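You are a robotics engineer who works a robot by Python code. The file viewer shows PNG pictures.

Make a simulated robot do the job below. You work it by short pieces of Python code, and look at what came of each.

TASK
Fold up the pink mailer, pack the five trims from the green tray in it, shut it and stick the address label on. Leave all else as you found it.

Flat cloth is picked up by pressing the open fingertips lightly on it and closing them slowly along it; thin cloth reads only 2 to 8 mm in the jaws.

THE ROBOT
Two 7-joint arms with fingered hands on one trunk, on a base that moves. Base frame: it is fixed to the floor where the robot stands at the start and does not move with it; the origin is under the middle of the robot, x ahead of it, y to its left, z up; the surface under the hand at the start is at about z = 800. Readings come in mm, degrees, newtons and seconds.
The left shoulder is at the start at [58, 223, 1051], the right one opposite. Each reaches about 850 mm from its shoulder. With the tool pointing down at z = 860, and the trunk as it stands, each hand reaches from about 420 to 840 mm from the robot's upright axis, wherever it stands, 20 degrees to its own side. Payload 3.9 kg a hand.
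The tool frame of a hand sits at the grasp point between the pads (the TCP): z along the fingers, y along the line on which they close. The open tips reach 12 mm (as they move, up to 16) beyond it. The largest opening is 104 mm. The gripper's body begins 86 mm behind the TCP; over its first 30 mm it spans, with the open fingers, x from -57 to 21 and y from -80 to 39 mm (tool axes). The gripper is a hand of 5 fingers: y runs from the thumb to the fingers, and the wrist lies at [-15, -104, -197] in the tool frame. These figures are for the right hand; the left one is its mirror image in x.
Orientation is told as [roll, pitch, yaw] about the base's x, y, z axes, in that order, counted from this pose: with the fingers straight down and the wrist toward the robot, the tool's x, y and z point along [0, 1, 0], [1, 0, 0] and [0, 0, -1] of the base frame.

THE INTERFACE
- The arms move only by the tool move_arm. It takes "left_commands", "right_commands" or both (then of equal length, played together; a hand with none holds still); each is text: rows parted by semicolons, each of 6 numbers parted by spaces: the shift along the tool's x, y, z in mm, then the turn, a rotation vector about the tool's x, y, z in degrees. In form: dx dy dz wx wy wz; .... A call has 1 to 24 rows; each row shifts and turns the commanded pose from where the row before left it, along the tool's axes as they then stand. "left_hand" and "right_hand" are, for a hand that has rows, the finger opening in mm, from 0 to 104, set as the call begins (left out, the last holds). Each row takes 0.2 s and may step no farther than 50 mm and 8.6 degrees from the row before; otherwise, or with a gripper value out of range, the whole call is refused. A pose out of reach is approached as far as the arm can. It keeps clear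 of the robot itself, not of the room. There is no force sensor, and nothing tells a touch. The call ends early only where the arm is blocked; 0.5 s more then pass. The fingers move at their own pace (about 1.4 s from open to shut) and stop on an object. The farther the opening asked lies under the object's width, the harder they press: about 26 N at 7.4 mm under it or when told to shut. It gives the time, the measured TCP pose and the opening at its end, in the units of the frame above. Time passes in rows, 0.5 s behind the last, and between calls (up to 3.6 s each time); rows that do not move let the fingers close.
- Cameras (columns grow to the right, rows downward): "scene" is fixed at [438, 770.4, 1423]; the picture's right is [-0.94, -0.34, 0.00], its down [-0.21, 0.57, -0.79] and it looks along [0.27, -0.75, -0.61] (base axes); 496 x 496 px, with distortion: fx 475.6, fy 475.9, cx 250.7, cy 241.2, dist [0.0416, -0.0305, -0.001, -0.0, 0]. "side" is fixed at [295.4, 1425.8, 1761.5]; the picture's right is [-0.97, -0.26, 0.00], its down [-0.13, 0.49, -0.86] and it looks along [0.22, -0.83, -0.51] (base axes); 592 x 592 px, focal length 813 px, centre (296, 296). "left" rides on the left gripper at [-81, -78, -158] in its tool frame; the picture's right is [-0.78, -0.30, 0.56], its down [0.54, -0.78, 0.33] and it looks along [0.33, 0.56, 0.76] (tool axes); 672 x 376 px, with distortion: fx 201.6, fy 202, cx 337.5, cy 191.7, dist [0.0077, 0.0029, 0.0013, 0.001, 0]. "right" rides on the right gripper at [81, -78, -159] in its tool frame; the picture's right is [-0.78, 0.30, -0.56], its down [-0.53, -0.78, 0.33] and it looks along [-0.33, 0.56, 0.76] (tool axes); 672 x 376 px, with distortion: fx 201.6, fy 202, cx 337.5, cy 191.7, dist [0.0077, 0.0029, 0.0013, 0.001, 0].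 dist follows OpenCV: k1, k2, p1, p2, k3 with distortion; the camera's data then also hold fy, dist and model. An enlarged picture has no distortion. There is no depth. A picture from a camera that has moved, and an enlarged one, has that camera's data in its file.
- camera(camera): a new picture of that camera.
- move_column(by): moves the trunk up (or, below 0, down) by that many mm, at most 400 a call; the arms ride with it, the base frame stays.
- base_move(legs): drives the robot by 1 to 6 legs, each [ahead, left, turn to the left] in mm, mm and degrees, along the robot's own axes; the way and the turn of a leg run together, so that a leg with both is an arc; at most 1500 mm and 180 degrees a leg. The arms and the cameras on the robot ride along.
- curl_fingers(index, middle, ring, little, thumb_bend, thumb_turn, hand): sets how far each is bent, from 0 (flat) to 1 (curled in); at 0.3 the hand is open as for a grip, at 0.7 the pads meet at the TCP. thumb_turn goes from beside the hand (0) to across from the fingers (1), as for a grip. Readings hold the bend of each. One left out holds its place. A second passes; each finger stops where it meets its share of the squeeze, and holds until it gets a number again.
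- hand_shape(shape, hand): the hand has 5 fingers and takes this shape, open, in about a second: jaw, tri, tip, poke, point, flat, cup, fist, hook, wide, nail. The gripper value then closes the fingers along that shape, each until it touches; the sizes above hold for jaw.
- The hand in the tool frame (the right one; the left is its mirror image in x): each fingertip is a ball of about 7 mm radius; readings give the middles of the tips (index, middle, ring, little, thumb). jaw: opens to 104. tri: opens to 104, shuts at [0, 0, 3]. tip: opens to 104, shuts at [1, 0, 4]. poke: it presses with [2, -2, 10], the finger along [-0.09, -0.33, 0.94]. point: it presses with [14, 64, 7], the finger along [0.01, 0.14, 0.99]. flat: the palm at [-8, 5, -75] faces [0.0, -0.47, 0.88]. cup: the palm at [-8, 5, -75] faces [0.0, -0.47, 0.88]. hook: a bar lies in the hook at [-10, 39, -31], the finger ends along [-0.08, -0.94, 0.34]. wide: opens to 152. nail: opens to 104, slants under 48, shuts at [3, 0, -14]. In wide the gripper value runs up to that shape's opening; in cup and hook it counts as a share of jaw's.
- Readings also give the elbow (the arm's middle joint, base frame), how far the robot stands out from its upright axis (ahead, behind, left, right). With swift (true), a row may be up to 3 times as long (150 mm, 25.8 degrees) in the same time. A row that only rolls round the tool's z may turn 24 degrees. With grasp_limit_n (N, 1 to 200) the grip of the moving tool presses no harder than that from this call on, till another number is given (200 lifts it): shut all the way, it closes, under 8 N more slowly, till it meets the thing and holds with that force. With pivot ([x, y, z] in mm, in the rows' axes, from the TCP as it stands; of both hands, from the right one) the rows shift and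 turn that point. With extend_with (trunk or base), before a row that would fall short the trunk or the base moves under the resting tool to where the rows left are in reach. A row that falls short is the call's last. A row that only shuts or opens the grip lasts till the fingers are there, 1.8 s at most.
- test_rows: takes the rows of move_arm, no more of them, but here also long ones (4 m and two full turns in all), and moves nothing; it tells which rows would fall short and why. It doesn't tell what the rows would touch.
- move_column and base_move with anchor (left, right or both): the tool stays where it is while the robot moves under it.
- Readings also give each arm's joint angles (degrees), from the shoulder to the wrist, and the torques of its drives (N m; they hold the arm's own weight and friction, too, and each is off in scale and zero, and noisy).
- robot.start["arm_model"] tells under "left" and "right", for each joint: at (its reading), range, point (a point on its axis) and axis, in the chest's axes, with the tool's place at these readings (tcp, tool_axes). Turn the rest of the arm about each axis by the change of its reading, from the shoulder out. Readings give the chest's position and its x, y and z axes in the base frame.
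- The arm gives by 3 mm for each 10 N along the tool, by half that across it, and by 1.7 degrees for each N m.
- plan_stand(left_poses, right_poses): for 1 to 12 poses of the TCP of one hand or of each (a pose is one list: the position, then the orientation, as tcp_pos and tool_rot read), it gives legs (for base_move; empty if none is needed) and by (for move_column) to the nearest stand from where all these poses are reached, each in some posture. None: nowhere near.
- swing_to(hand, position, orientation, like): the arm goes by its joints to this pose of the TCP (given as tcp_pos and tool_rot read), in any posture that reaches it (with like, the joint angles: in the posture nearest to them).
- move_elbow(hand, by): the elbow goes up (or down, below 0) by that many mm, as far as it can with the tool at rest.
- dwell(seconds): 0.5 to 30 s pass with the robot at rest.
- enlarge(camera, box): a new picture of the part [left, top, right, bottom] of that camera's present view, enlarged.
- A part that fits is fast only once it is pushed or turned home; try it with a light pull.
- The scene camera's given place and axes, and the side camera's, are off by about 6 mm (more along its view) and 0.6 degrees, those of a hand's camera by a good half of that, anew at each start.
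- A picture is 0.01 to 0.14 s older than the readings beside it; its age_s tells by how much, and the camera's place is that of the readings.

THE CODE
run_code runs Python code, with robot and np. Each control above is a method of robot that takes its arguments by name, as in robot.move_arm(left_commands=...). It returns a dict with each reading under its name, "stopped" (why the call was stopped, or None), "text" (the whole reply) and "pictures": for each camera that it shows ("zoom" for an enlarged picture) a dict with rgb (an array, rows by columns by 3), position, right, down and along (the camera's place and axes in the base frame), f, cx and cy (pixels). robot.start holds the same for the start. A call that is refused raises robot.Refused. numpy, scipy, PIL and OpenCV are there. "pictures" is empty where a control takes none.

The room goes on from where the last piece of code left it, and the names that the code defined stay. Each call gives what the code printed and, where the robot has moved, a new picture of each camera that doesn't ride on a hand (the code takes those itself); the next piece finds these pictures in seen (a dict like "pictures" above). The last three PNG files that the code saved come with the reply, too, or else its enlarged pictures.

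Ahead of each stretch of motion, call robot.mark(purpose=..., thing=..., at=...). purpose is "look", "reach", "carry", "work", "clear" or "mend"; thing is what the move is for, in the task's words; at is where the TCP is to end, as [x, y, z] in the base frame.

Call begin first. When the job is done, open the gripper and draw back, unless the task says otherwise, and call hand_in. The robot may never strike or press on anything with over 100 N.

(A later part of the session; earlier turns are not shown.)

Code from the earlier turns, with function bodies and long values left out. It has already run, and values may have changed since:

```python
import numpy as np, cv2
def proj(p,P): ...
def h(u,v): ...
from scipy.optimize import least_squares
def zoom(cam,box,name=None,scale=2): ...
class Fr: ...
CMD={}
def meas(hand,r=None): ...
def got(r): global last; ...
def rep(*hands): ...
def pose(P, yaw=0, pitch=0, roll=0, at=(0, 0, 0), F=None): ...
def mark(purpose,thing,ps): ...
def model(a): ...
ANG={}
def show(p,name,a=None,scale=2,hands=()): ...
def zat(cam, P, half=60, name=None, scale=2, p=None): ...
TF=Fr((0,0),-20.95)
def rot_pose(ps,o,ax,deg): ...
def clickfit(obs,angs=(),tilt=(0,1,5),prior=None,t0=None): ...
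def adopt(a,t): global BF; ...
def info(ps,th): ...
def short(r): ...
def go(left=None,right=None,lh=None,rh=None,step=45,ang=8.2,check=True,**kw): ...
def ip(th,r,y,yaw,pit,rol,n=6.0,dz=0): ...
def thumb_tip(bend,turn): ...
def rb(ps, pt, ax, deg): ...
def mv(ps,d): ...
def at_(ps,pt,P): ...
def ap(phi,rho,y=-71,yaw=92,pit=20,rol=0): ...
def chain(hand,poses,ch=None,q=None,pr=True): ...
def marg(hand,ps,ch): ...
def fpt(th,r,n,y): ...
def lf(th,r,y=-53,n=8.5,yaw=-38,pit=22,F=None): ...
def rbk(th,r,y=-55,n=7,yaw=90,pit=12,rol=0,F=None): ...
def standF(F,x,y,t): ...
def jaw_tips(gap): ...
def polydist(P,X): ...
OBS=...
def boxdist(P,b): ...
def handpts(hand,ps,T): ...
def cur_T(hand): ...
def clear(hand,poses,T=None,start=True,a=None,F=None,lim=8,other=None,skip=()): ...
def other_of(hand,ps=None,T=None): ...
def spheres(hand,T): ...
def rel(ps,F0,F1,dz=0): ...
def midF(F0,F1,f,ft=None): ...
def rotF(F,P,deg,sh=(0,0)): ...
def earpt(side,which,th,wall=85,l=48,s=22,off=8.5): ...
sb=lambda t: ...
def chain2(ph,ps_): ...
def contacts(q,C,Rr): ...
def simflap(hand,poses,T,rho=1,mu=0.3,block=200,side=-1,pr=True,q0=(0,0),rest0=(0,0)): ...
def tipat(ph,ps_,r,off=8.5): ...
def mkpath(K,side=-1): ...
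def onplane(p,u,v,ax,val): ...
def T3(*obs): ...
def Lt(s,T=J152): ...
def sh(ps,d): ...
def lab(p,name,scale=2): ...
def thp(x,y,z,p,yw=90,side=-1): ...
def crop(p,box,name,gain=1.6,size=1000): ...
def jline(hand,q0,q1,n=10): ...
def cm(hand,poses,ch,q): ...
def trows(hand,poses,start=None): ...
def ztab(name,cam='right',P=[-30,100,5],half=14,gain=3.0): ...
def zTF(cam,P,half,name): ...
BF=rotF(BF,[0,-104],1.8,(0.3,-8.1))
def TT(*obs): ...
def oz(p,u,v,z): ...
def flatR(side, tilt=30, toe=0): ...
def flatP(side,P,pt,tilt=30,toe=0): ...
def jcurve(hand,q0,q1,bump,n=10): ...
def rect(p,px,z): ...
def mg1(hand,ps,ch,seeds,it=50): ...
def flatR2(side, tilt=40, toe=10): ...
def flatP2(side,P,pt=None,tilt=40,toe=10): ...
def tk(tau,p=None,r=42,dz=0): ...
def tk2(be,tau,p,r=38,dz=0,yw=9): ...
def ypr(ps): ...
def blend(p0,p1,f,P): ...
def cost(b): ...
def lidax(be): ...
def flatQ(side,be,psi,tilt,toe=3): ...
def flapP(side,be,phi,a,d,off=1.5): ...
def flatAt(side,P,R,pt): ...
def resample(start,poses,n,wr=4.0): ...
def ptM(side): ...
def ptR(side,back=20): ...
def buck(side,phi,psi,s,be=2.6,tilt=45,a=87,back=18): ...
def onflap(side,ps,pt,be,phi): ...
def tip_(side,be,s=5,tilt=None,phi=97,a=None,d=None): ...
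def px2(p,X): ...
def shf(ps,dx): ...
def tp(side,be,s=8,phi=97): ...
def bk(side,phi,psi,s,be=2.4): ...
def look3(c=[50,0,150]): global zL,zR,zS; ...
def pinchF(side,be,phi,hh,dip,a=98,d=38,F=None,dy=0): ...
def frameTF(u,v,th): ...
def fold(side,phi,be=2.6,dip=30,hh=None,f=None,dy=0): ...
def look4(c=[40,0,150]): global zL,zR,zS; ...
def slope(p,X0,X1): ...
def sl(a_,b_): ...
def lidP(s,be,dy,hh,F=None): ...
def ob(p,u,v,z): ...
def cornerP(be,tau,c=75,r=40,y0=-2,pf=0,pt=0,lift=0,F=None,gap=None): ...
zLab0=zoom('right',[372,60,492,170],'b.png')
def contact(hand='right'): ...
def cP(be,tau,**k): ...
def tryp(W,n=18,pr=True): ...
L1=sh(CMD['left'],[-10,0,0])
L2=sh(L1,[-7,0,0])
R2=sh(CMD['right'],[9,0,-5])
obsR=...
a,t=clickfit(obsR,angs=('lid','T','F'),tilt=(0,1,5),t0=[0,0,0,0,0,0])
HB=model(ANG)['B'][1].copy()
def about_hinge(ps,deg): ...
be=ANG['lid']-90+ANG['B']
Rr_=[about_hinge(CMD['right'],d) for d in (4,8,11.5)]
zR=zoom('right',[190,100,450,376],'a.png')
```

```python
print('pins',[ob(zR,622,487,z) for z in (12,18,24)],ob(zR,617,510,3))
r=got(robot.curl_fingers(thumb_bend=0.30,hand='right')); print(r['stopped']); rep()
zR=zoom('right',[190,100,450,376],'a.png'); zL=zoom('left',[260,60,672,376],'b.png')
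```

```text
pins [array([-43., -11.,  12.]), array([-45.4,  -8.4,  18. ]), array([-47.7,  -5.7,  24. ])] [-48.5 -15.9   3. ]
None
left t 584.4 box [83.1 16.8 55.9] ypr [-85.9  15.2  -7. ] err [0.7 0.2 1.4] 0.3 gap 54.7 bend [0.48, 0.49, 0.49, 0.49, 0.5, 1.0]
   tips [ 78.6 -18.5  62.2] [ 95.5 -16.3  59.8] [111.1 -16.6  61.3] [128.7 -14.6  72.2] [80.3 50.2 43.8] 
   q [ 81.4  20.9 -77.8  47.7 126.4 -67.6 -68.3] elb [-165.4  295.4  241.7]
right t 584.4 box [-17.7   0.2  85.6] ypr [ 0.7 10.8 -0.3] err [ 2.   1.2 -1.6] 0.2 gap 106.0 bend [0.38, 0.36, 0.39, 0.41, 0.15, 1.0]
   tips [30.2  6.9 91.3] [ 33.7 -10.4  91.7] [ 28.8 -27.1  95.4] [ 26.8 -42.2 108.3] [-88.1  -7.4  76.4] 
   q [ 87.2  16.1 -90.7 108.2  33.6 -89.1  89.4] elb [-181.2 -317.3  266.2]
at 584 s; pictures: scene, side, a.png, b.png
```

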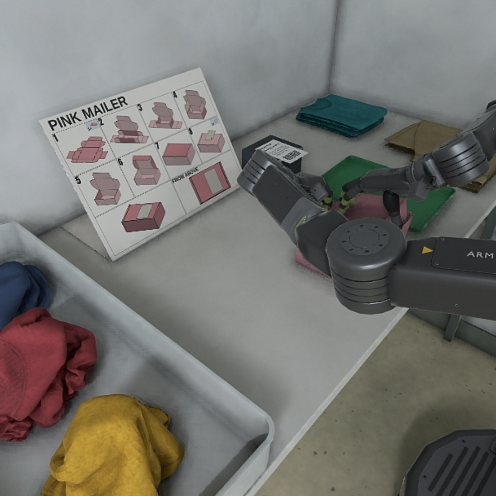

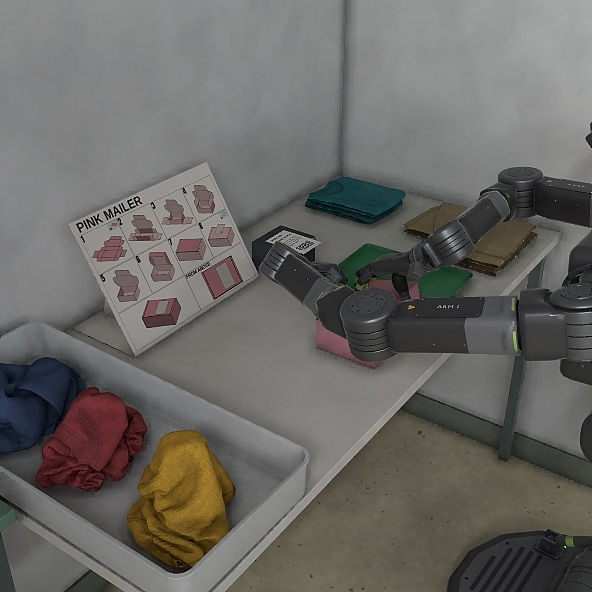

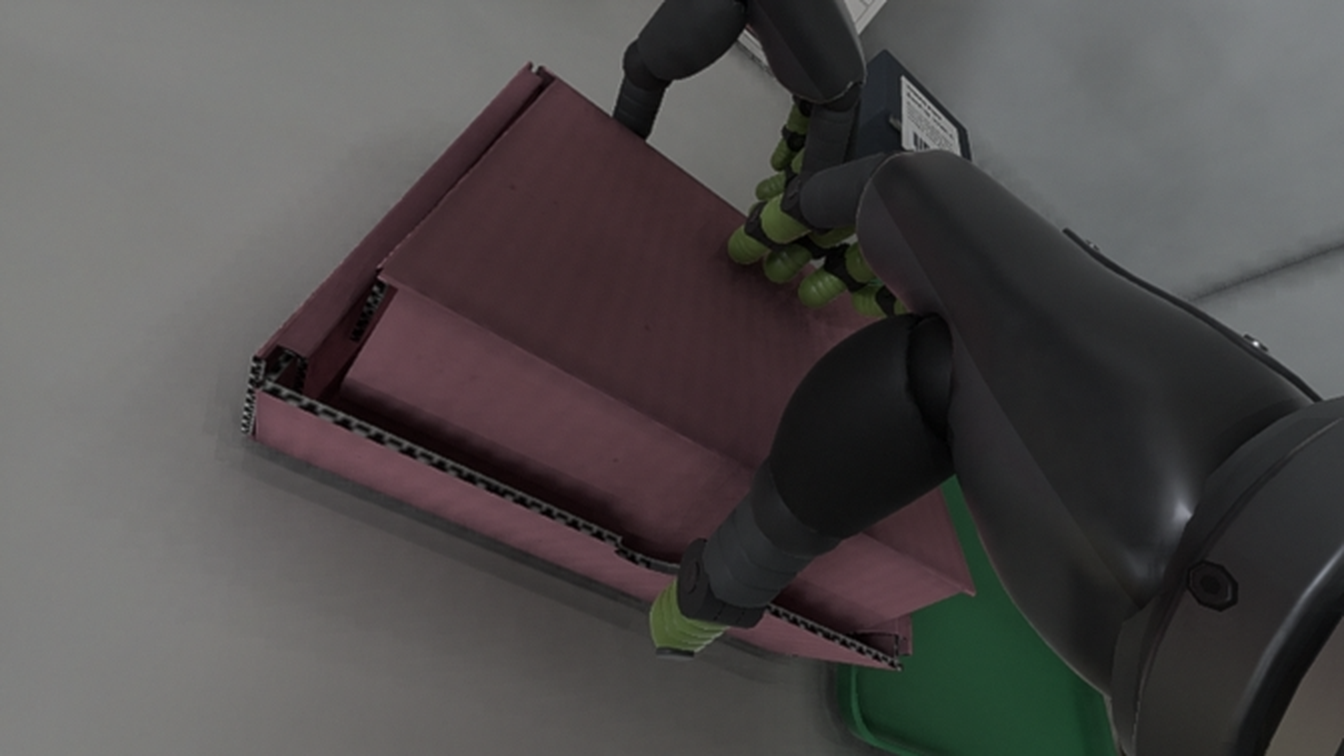

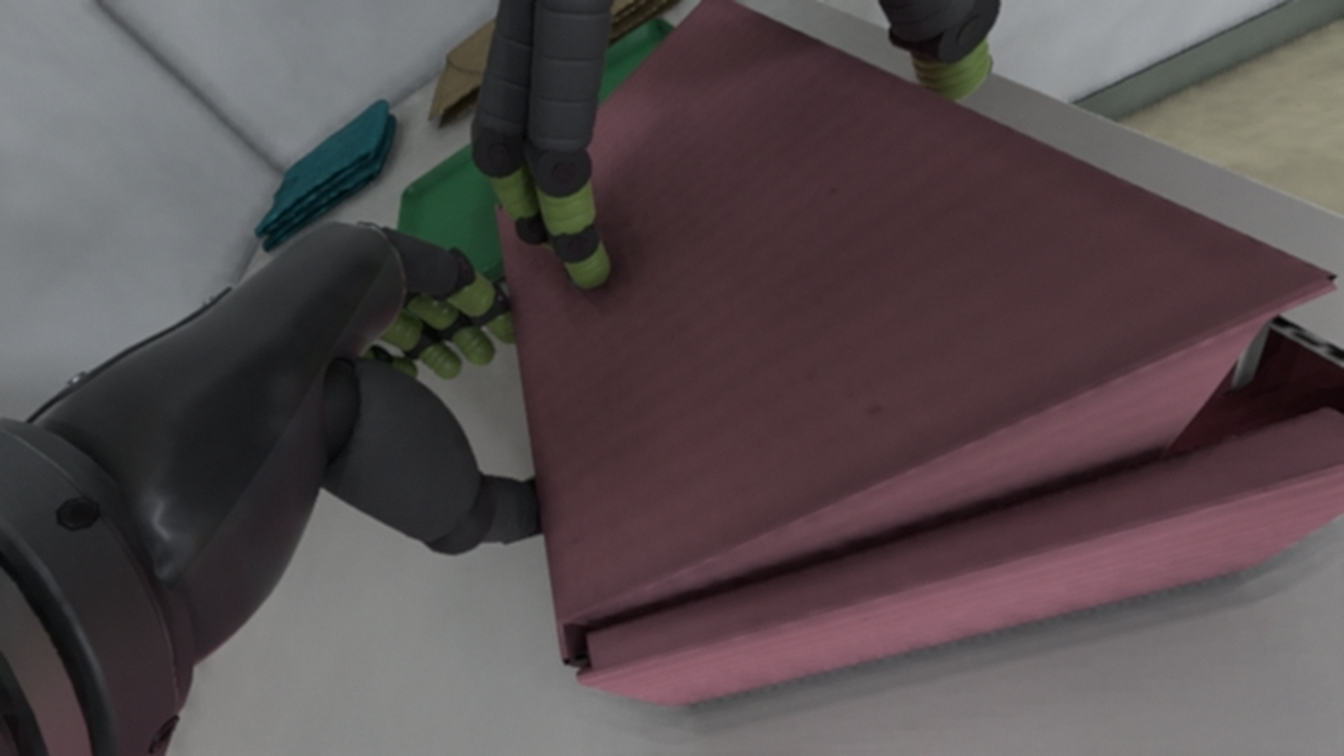

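```python
obsR=[(zR,380,272,'lid',2),(zR,975,595,'lid',1),(zR,556,79,'lid',3),(zR,540,67,'B',2),(zR,260,383,'F',5),(zR,900,666,'F',1),(zR,254,357,'oL',1),(zR,243,432,'oL',0)]
ANG.update(lid=78,T=92)
a,t=clickfit(obsR,angs=('lid','F'),tilt=(0,1,5),t0=[0,0,0,0,0,0])
adopt(a,t); HB=model(ANG)['B'][1].copy(); HB[1]=0; contact()
Tm=cur_T('right')[:2].mean(0)
be=ANG['lid']-90+ANG['B']; A_,D_=lidax(be)
Q1=pose(HB+70*A_-12*D_+[0,-2,0],0.5,4,0,at=Tm); Q2=pose(HB+95*A_-11*D_+[0,-2,0],0.5,0,0,at=Tm); Q3=pose([HB[0]-96,-2,73.5],0.5,0,0,at=Tm)
clear('right',[Q1,Q2],lim=12,other=other_of('left'))
r=trows('right',[Q1,Q2,Q3])
if 'every row' in r['text']:
    mark('work','pink mailer lid',Q3)
    print(go(right=[Q1,Q2,Q3],step=[15,15,7],ang=5)); rep()
    zR=zoom('right',[190,80,450,350],'a.png'); zL=zoom('left',[260,60,672,376],'b.png')
```

```text
pose [-5.  -1.4  0.   0.   0.   0.1] {'lid': 79.7, 'F': 85.8} resid [1.6 1.7 0.6 1.  0.5 0.6 1.2 2.9]
BF [501.7 -45.6 799. ] -19.8 TF [484.8 136.8   0. ]
be 75.1 tau 92.0 fingers c,off [(np.float64(90.4), np.float64(11.3)), (np.float64(93.7), np.float64(12.6)), (np.float64(88.0), np.float64(14.9))] thumb r,off 32.9 21.3 tuck tip [-68.9   0.   43.2]
  r 0 [-41.   0.  99.] {'lid': (3, 'index')}
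  r 1 [-65.   0. 108.] {'lid': (2, 'index')}
every row is in reach
right fingertips at the last pose, as now bent (base frame): [[483.0, -30.0, 871.0], [480.0, -48.0, 871.0], [470.0, -63.0, 875.0], [466.0, -76.0, 889.0], [366.0, -4.0, 878.0]]
True
left t 586.7 box [87.8 18.3 55.9] ypr [-86.   15.2  -7. ] err [0.4 0.5 1.4] 0.3 gap 55.0 bend [0.48, 0.49, 0.49, 0.49, 0.49, 1.0]
   tips [ 83.7 -16.7  62.6] [100.1 -14.8  59.8] [115.7 -15.   61.3] [133.4 -13.1  72.2] [85.5 51.3 44.1] 
   q [ 81.4  20.9 -77.8  47.6 126.4 -67.6 -68.4] elb [-159.8  297.1  241.7]
right t 586.7 box [-70.2   0.4  79. ] ypr [ 0.3  0.6 -0. ] err [1.8 0.3 2. ] 0.6 gap 93.0 bend [0.38, 0.34, 0.4, 0.41, 0.35, 0.99]
   tips [-21.2   7.5  75. ] [-15.8 -10.4  76.4] [-22.8 -27.3  80.3] [-22.6 -42.4  93.3] [-129.1   -2.5   77.4] 
   q [ 86.4  16.3 -87.8 113.1  44.1 -94.4  90.8] elb [-177.4 -317.3  264.6]
at 587 s; pictures: scene, side, a.png, b.png
```

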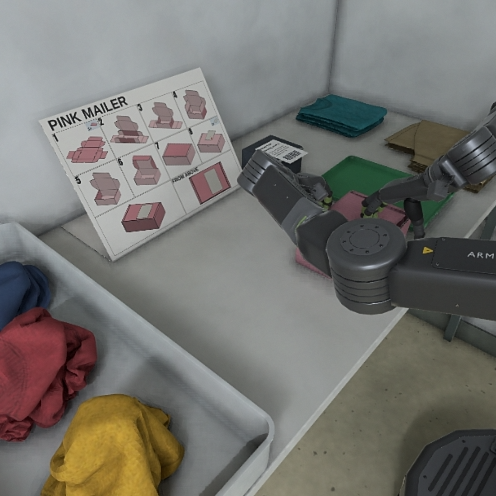

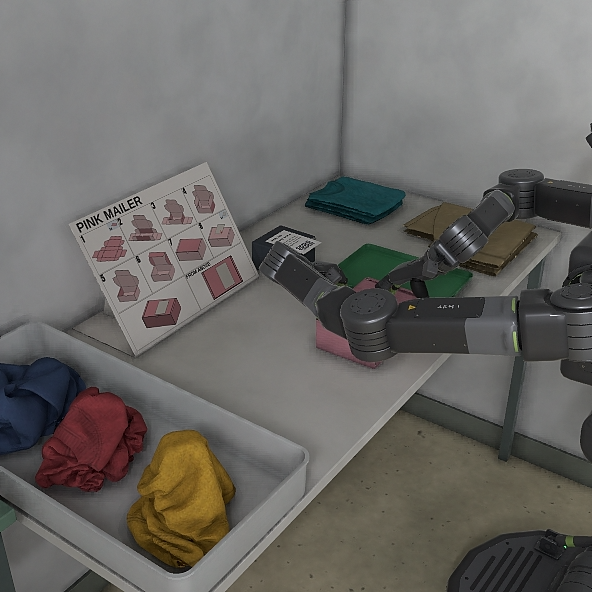

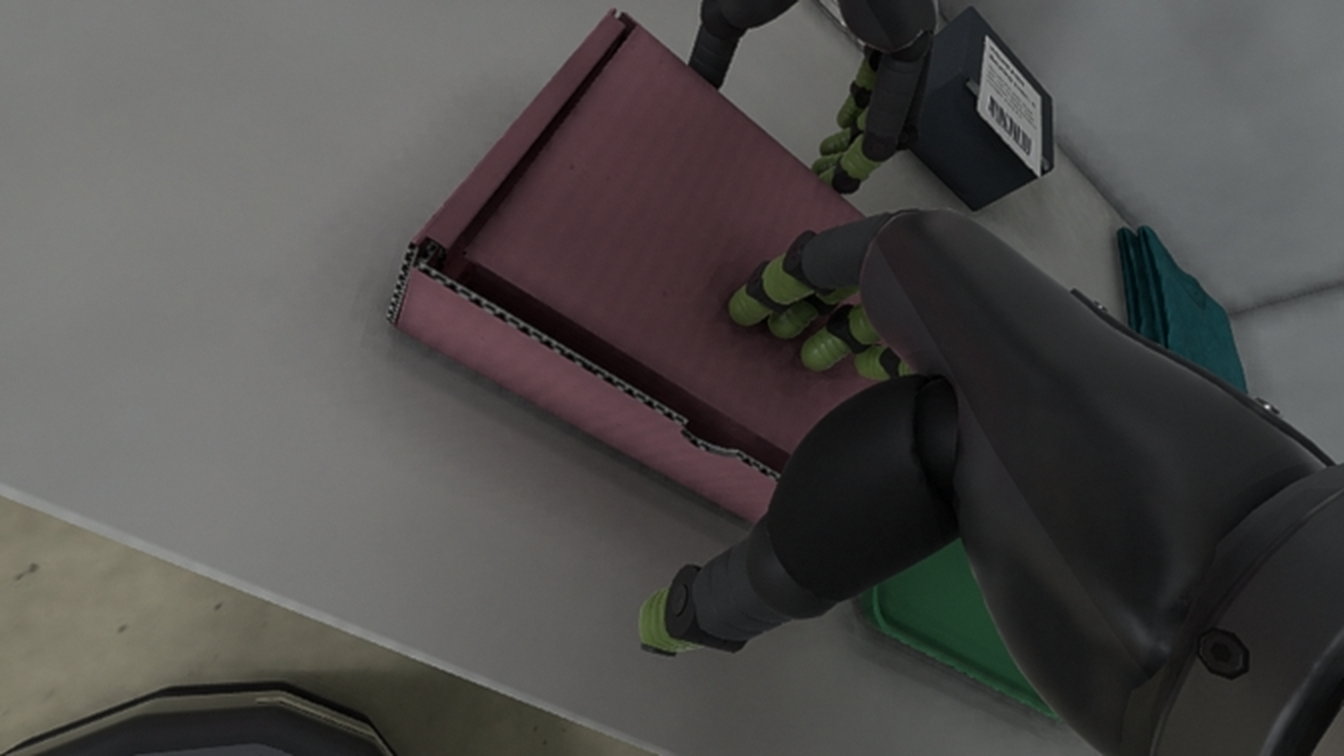

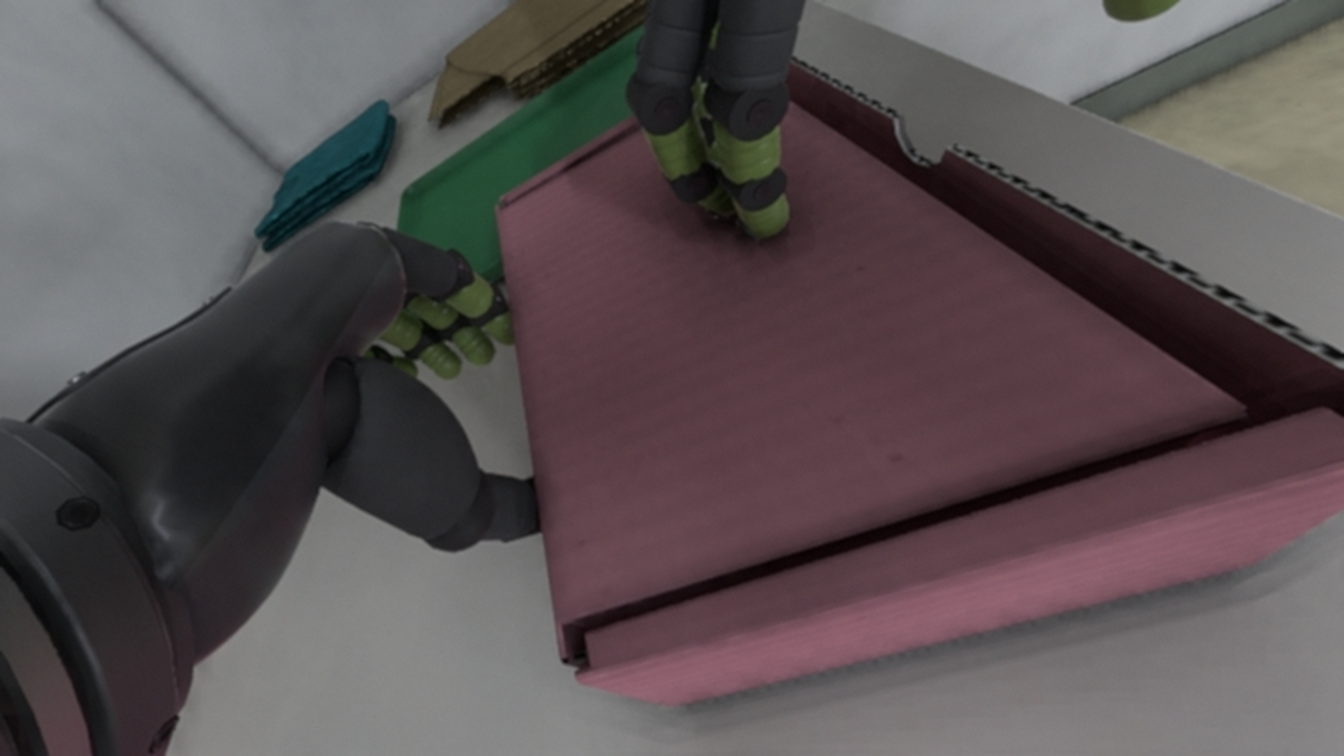

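```python
print(OBS)
obsR=[(zR,467,254,'lid',2),(zR,636,25,'lid',3),(zR,624,12,'B',2),(zR,418,263,'F',5),(zR,412,243,'oL',1),(zR,389,320,'oL',0),(zL,1248,408,'lid',2),(zL,566,660,'B',2),(zL,498,206,'B',1),(zL,563,625,'lid',3),(zL,925,165,'F',3),(zL,578,676,'oL',2)]
ANG.update(lid=96,T=81)
a,t=clickfit(obsR,angs=('lid','F','B'),tilt=(0,1,5),t0=[0,0,0,0,0,0])
adopt(a,t); HB=model(ANG)['B'][1].copy(); HB[1]=0; contact()
zD1=zoom('right',[380,85,440,150],'a.png'); zD2=zoom('side',[240,205,340,305],'b.png'); zD3=zoom('scene',[232,115,316,199],'c.png')
```

```text
{'table': ((324, -900, -40), (1100, 1100, 0)), 'bin': ((335, 592, 0), (900, 950, 85)), 'tray': ((403, -230, 0), (712, -3, 20)), 'disp': ((765, -80, 0), (900, 45, 78)), 'card': ((840, 70, 0), (950, 490, 265))}
pose [ 1.3 -0.   0.   0.   0.   0.6] {'lid': 92.5, 'F': 83.8, 'B': 87.8} resid [2.7 0.7 1.5 1.3 1.  1.9 0.9 0.7 1.1 0.5 1.2 1.8]
BF [502.9 -46.  799. ] -19.2 TF [486.1 136.8   0. ]
be 90.3 tau 81.0 fingers c,off [(np.float64(40.0), np.float64(6.1)), (np.float64(45.3), np.float64(7.4)), (np.float64(38.1), np.float64(11.4))] thumb r,off 1.7 68.5 tuck tip [-71.8   0.    7.4]
at 587 s; pictures: a.png, b.png, c.png
```

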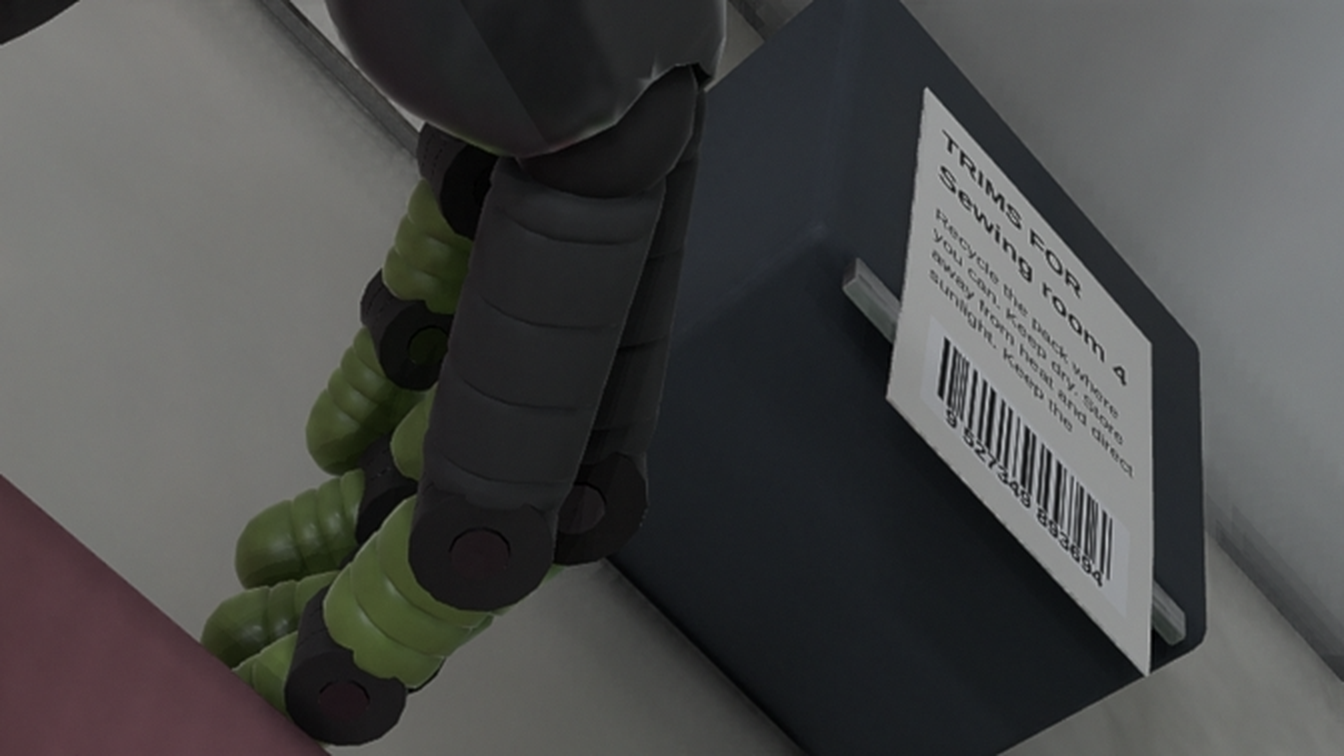

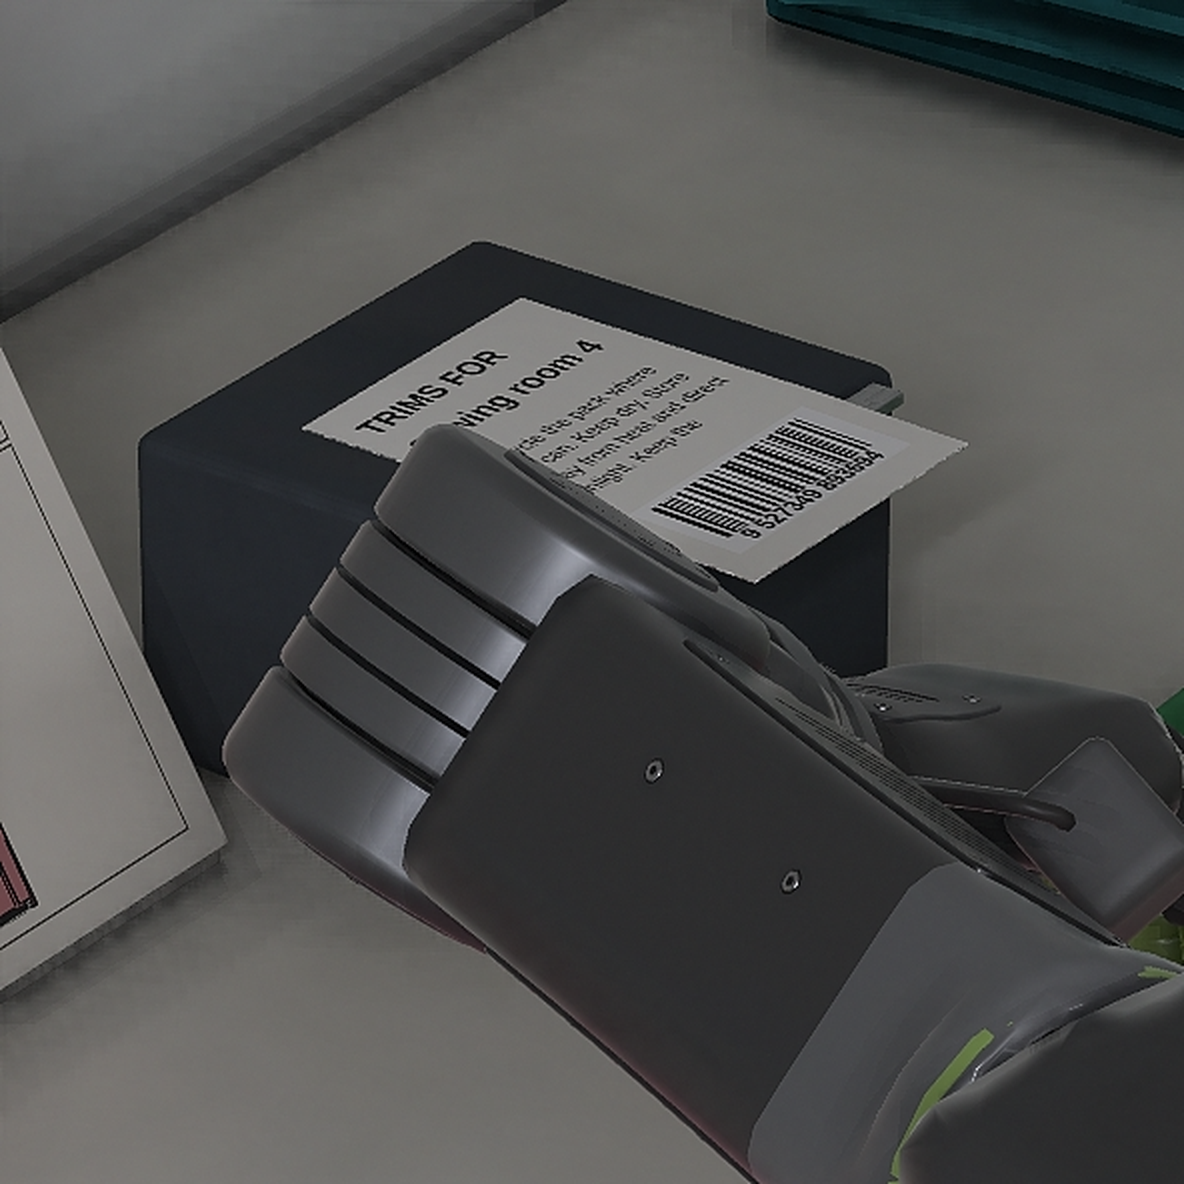

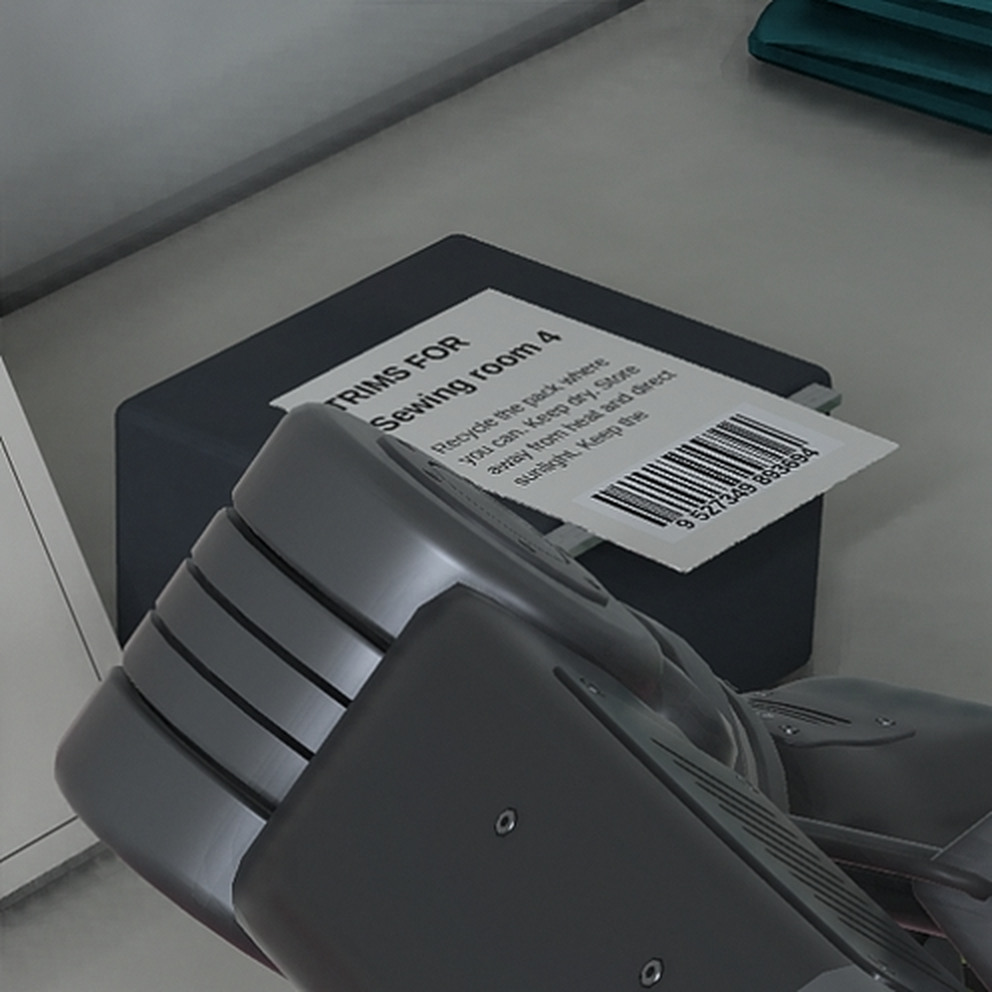

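```python
def tri(ob_):
    def f(X): return np.concatenate([(proj(p,X)[0]-h(u,v))*((X-p['position'])@p['along'])/p['f'] for p,u,v in ob_])
    s=least_squares(f,TF.w([780,-15,75.])); return s.x,np.hypot(*s.fun.reshape(-1,2).T)
LC={'FL':[(zLab0,815,400),(zD1,887,399),(zD2,754,583),(zD3,684,572)],'FR':[(zLab0,982,594),(zD1,1147,677),(zD2,968,443),(zD3,898,445)],
    'BL':[(zLab0,1031,53),(zD1,926,88),(zD2,303,429),(zD3,272,400)],'BR':[(zLab0,1178,264),(zD1,1151,344),(zD2,523,297),(zD3,489,289)],
    'barR':[(zLab0,1046,548),(zD1,1171,640),(zD2,903,397),(zD3,841,396)],'barL':[(zLab0,827,290),(zD1,843,286)]}
LP={}
for k,o in LC.items():
    X,r=tri(o); LP[k]=X; print(k,TF.l(X).round(1),r.round(1))
print(np.linalg.norm(LP['FL']-LP['FR']),np.linalg.norm(LP['FL']-LP['BL']),np.linalg.norm(LP['FR']-LP['BR']))
d=(LP['BL']+LP['BR']-LP['FL']-LP['FR'])/2; thL=np.degrees(np.arctan2(d[1],d[0])); print(thL,thL-TF.th)
LF=Fr(((LP['FL']+LP['FR'])/2)[:2],thL); print(LF.l(LP['barR']),LF.l(LP['barL']))
```

```text
FL [735.8  27.   75.1] [0.6 0.5 0.4 0.3]
FR [735.8 -49.2  75. ] [0.9 0.5 0.8 0.4]
BL [848.2  26.6  76.9] [0.7 0.6 0.3 0.1]
BR [848.2 -49.4  76.8] [0.6 0.8 0.5 0.8]
barR [760.2 -61.1  73.9] [1.4 0.8 1.  0.3]
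barL [761.2  38.7  72.8] [0.7 0.7]
76.22556969900336 112.4494330069089 112.39391548633036
-21.11028816844106 -0.16028816844105975
[ 24.5 -49.9  73.9] [25.3 49.8 72.8]
at 587 s; pictures: none, as the robot has not moved
```

```python
OBS['disp']=((765,-72,0),(880,50,76.5)); OBS['bar']=((760,-61,72),(768,39,76))
def labP(x,z,pitch=55,y=0,yaw=9): return pose([x,y,z],yaw,pitch,0,F=LF)
PRE=labP(-22,86); GR=labP(13,82.5)
R0=CMD['right']; Ra=sh(R0,[4,-5,35]); Rb=blend(R0,PRE,0.35,[20,-70,135]); Rc=blend(R0,PRE,0.75,[150,-135,125])
L0=CMD['left']; La=sh(L0,[8,15,35]); Lw=pose([45,140,135],-88,22,0); Lb=blend(L0,Lw,0.6,[85,100,135])
n=12; PR=[Ra]+resample(Ra,[Rb,Rc,PRE],n); PL=[La]+resample(La,[Lb,Lw],5)+[Lw]*(n-5)
for i in range(n+1):
    clear('right',[PR[i]],T=90 if i<2 else 40,start=PR[i-1] if i else True,lim=25,other=other_of('left',PL[i],jaw_tips(40)))
clear('left',PL[:6],T=40,lim=15)
clear('right',[GR],T=36,start=PRE,lim=25); clear('right',[GR],T=0,start=None,lim=25)
chain('right',PR+[GR]); trows('right',PR+[GR]); trows('left',PL[:6])
```

```text
Traceback (most recent call last):
  File "code118", line 30, in other_of
    W,Rr,N=handpts(hand,ps or meas(hand),cur_T(hand) if T is None else T); return W,Rr
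           ~~~~~~~^^^^^^^^^^^^^^^^^^^^^^^^^^^^^^^^^^^^^^^^^^^^^^^^^^^^^^^
  File "code118", line 13, in handpts
    P,Rr,N=spheres(hand,T); return ps[0]+P@ps[1].T,Rr,N
           ~~~~~~~^^^^^^^^
  File "code119", line 4, in spheres
    P,Rr,N=_sph('right',T); k=np.where(N=='thumb')[0]; a=np.array([8,-34,-93.])
           ~~~~^^^^^^^^^^^
  File "code117", line 11, in spheres
    a,b=MCP[i],T[i]; d=np.linalg.norm(b-a); e=(b-a)/d; l1,l2=LF[i]; l2=min(l2,l2*(0.75+0.25*d/(l1+l2)))
                                                             ~~^^^
TypeError: 'Fr' object is not subscriptable
at 587 s; pictures: none, as the robot has not moved
```

```python
LBF=LF
LF=[(47,51),(50,56),(47,51),(38,44)]
def labP(x,z,pitch=55,y=0,yaw=9): return pose([x,y,z],yaw,pitch,0,F=LBF)
for i in range(n+1):
    clear('right',[PR[i]],T=90 if i<2 else 40,start=PR[i-1] if i else True,lim=25,other=other_of('left',PL[i],jaw_tips(40)))
clear('left',PL[:6],T=40,lim=15)
clear('right',[GR],T=36,start=PRE,lim=25); clear('right',[GR],T=0,start=None,lim=25)
chain('right',PR+[GR]); trows('right',PR+[GR]); trows('left',PL[:6])
```

```text
r 0 [-69.  -4. 112.] {'lid': (3, 'middle')}
  r 0 [-47. -21. 118.] {}
  r 0 [-25. -37. 123.] {}
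  r 0 [ -3. -53. 129.] {}
  r 0 [ 19. -70. 135.] {}
  r 0 [ 45. -83. 133.] {}
  r 0 [ 71. -96. 131.] {}
  r 0 [  97. -109.  129.] {}
  r 0 [ 123. -122.  127.] {}
  r 0 [ 149. -135.  125.] {}
  r 0 [ 174. -141.  112.] {}
  r 0 [ 199. -148.   99.] {}
  r 0 [ 223. -155.   86.] {'lid': (19, 'cam'), 'eBR': (23, 'cam'), 'dR': (19, 'cam'), 'oR': (20, 'cam'), 'iR': (19, 'cam')}
  l 0 [94. 32. 90.] {'B': (4, 'index'), 'lid': (4, 'index')}
  l 1 [ 91.  55. 105.] {}
  l 2 [ 88.  78. 120.] {}
  l 3 [ 84. 101. 135.] {}
  l 4 [ 65. 120. 135.] {}
  l 5 [ 45. 140. 135.] {}
  r 0 [ 258. -156.   82.] {'lid': (16, 'cam'), 'eBR': (18, 'cam'), 'dR': (16, 'cam'), 'oR': (17, 'cam'), 'iR': (16, 'cam'), 'B': (16, 'cam'), 'bar': (18, 'middle'), 'disp': (18, 'middle')}
  r 0 [ 258. -156.   82.] {'B': (16, 'cam'), 'lid': (16, 'cam'), 'eBR': (18, 'cam'), 'dR': (16, 'cam'), 'oR': (17, 'cam'), 'iR': (16, 'cam'), 'disp': (5, 'middle'), 'bar': (3, 'middle')}
r tcp [-69.  -4. 112.] wrist [-173.  -19.  309.] elb [-181. -321.  335.] [100.  17. -95. 113.  55. -87.  95.] e 0.0 mg 28
r tcp [-47. -21. 118.] wrist [-167.  -38.  305.] elb [-187. -338.  337.] [100.  21. -96. 114.  50. -85.  94.] e 0.0 mg 30
r tcp [-25. -37. 123.] wrist [-160.  -56.  300.] elb [-194. -356.  323.] [ 98.  24. -95. 115.  44. -84.  91.] e 0.0 mg 29
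r tcp [ -3. -53. 129.] wrist [-152.  -75.  294.] elb [-202. -374.  304.] [ 94.  27. -92. 115.  36. -83.  87.] e 0.0 mg 29
r tcp [ 19. -70. 135.] wrist [-142.  -94.  287.] elb [-212. -389.  282.] [ 89.  30. -88. 114.  29. -81.  83.] e 0.0 mg 30
r tcp [ 45. -83. 133.] wrist [-128. -109.  272.] elb [-221. -397.  254.] [ 83.  32. -83. 112.  22. -77.  79.] e 0.0 mg 32
r tcp [ 71. -96. 131.] wrist [-111. -124.  256.] elb [-231. -401.  228.] [ 77.  33. -78. 109.  15. -72.  75.] e 0.0 mg 35
r tcp [  97. -109.  129.] wrist [ -94. -139.  240.] elb [-241. -403.  205.] [ 72.  33. -73. 105.   9. -66.  72.] e 0.0 mg 39
r tcp [ 123. -122.  127.] wrist [ -76. -155.  222.] elb [-249. -401.  185.] [ 67.  33. -69. 101.   3. -58.  70.] e 0.0 mg 43
r tcp [ 149. -135.  125.] wrist [ -56. -170.  205.] elb [-255. -396.  168.] [ 63.  32. -65.  95.  -3. -51.  69.] e 0.0 mg 49
r tcp [ 174. -141.  112.] wrist [ -37. -179.  175.] elb [-260. -383.  146.] [ 59.  29. -60.  89. -12. -42.  71.] e 0.0 mg 52
r tcp [ 199. -148.   99.] wrist [ -16. -188.  145.] elb [-264. -362.  124.] [ 55.  25. -55.  80. -24. -33.  74.] e 0.0 mg 48
r tcp [ 223. -155.   86.] wrist [   6. -197.  114.] elb [-267. -330.  101.] [ 51.  19. -45.  70. -40. -22.  81.] e 0.0 mg 42
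r tcp [ 258. -156.   82.] wrist [  41. -198.  110.] elb [-247. -294.  108.] [ 53.  12. -39.  57. -49. -14.  83.] e 0.0 mg 35
every row is in reach
right fingertips at the last pose, as now bent (base frame): [[728.0, -278.0, 918.0], [727.0, -296.0, 923.0], [717.0, -311.0, 919.0], [702.0, -322.0, 927.0], [664.0, -273.0, 832.0]]
every row is in reach
left fingertips at the last pose, as now bent (base frame): [[576.0, 41.0, 944.0], [592.0, 37.0, 944.0], [608.0, 33.0, 948.0], [623.0, 31.0, 960.0], [601.0, 102.0, 919.0]]
at 587 s; pictures: scene, side
```

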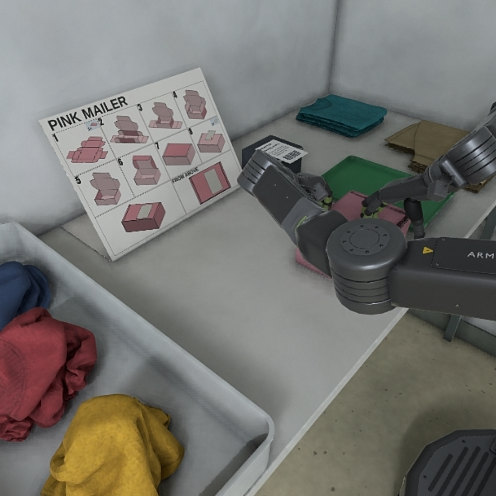

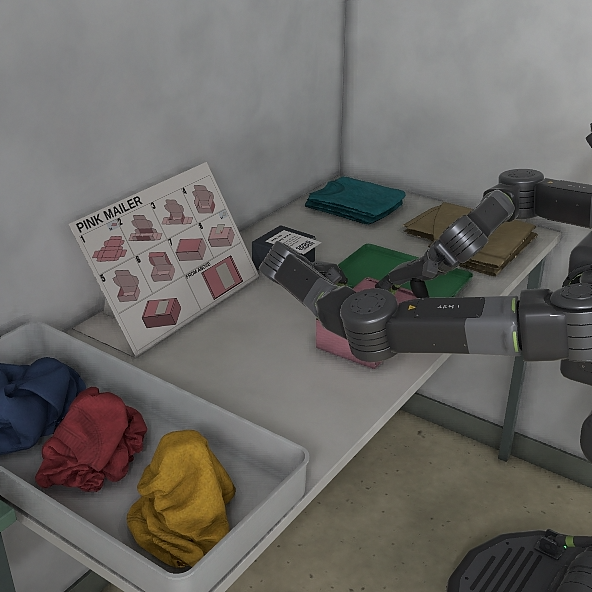

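```python
mark('clear','pink mailer lid',Ra)
print(go(left=[La],right=[Ra],step=20)); rep()
zR=zoom('right',[190,80,450,350],'a.png'); zL=zoom('left',[260,60,672,376],'b.png')
```

```text
True
left t 587.5 box [93.7 31.8 91.6] ypr [-86.6  15.2  -7. ] err [-0.5 -0.2  2.1] 0.3 gap 54.9 bend [0.48, 0.49, 0.49, 0.49, 0.49, 1.0]
   tips [89.4 -3.1 98.3] [105.8  -1.4  95.5] [121.4  -1.8  97. ] [139.1  -0.  107.9] [91.7 64.9 79.8] 
   q [ 84.5  21.8 -76.5  46.7 126.4 -71.3 -67. ] elb [-159.   305.6  258.5]
right t 587.5 box [-68.1  -2.7 108.8] ypr [-0.3 -0.   0. ] err [ 1.1  1.4 -3.2] 0.2 gap 93.1 bend [0.38, 0.36, 0.4, 0.41, 0.35, 0.99]
   tips [-19.2   3.9 104.3] [-17.7 -14.2 104.7] [-21.  -30.9 109.6] [-20.8 -46.  122.6] [-127.1   -5.   107.8] 
   q [ 89.7  17.  -84.9 113.2  49.  -95.7  89. ] elb [-184.1 -319.   282.1]
at 588 s; pictures: scene, side, a.png, b.png
```

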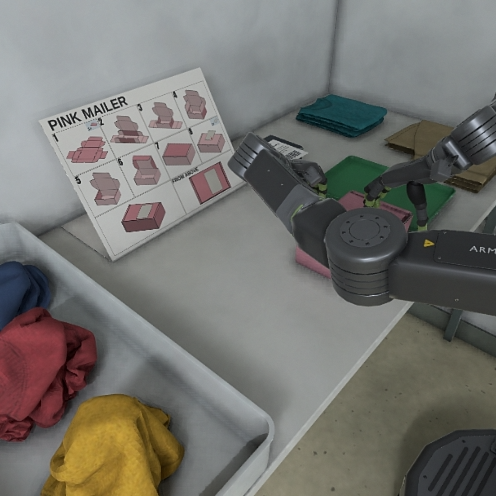

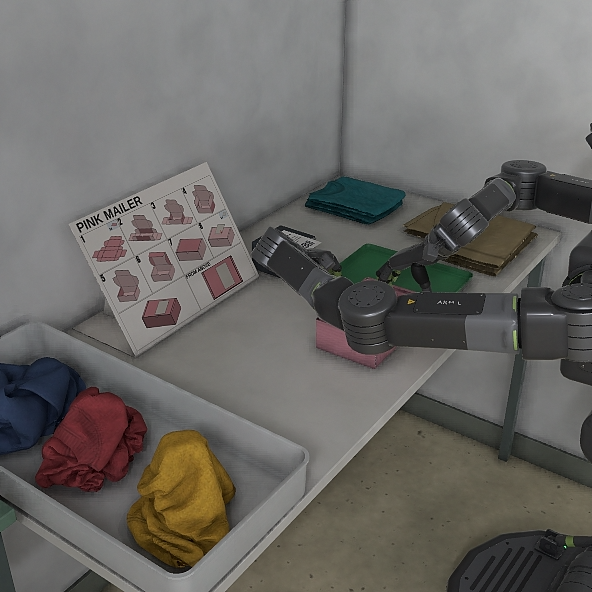

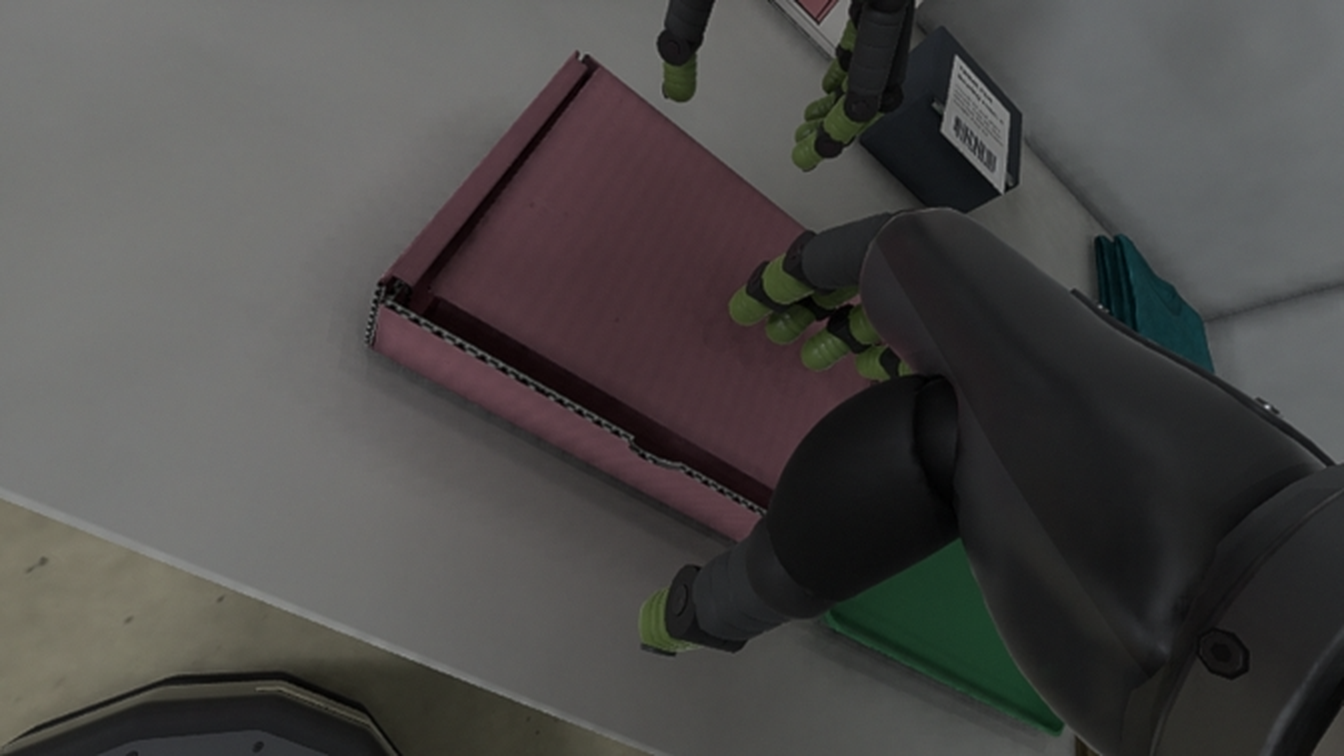

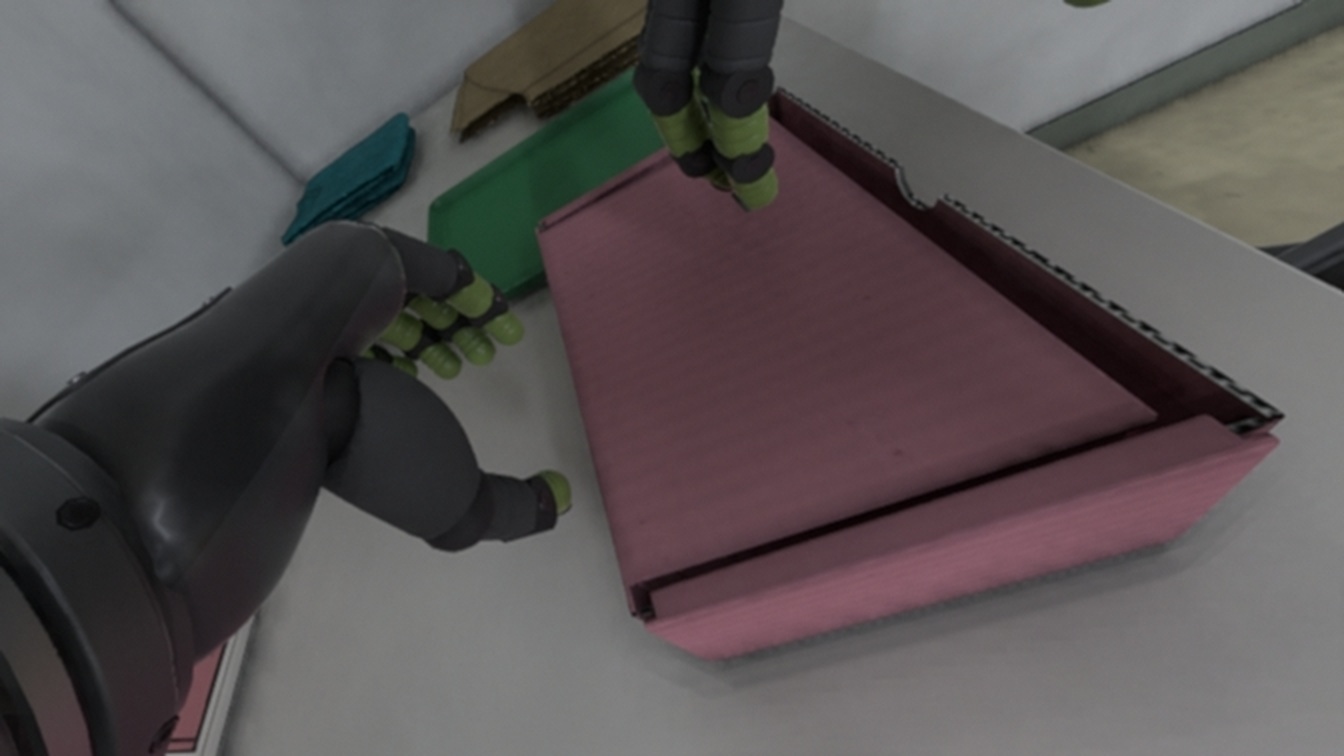

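```python
mark('reach','address label',PRE)
print(go(left=PL[1:],right=PR[1:],lh=35,rh=36)); rep()
zR=zoom('right',[270,130,430,280],'a.png'); zL=zoom('left',[260,100,672,376],'b.png'); zS=zTF('side',[745,-10,75],70,'c.png')
```

```text
True
left t 590.4 box [ 43.5 139.3 135.4] ypr [-88.  22.   0.] err [-1.5 -0.7  0.4] 0.0 gap 35.4 bend [0.57, 0.57, 0.57, 0.56, 0.56, 1.0]
   tips [ 38.3 114.9 141.1] [ 54.7 115.3 141.2] [ 71.1 117.  144.8] [ 86.6 119.3 156.6] [ 42.8 161.  123.7] 
   q [ 81.3  47.1 -71.8  73.7 132.2 -67.3 -69.5] elb [-227.1  434.2  257.9]
right t 590.4 box [ 225.9 -155.5   84.2] ypr [ 7.  54.9  0.1] err [ 2.9 -0.8 -1.8] 0.1 gap 35.8 bend [0.56, 0.56, 0.56, 0.56, 0.56, 1.0]
   tips [ 242.6 -147.7  102.7] [ 245.4 -164.5  102.4] [ 244.6 -180.5  105. ] [ 236.2 -196.6  113.1] [ 213.4 -157.1   61.5] 
   q [ 70.3  27.5 -83.6  70.3 -40.9 -35.9 114.7] elb [-228.7 -376.6  186.5]
at 590 s; pictures: scene, side, a.png, b.png, c.png
```

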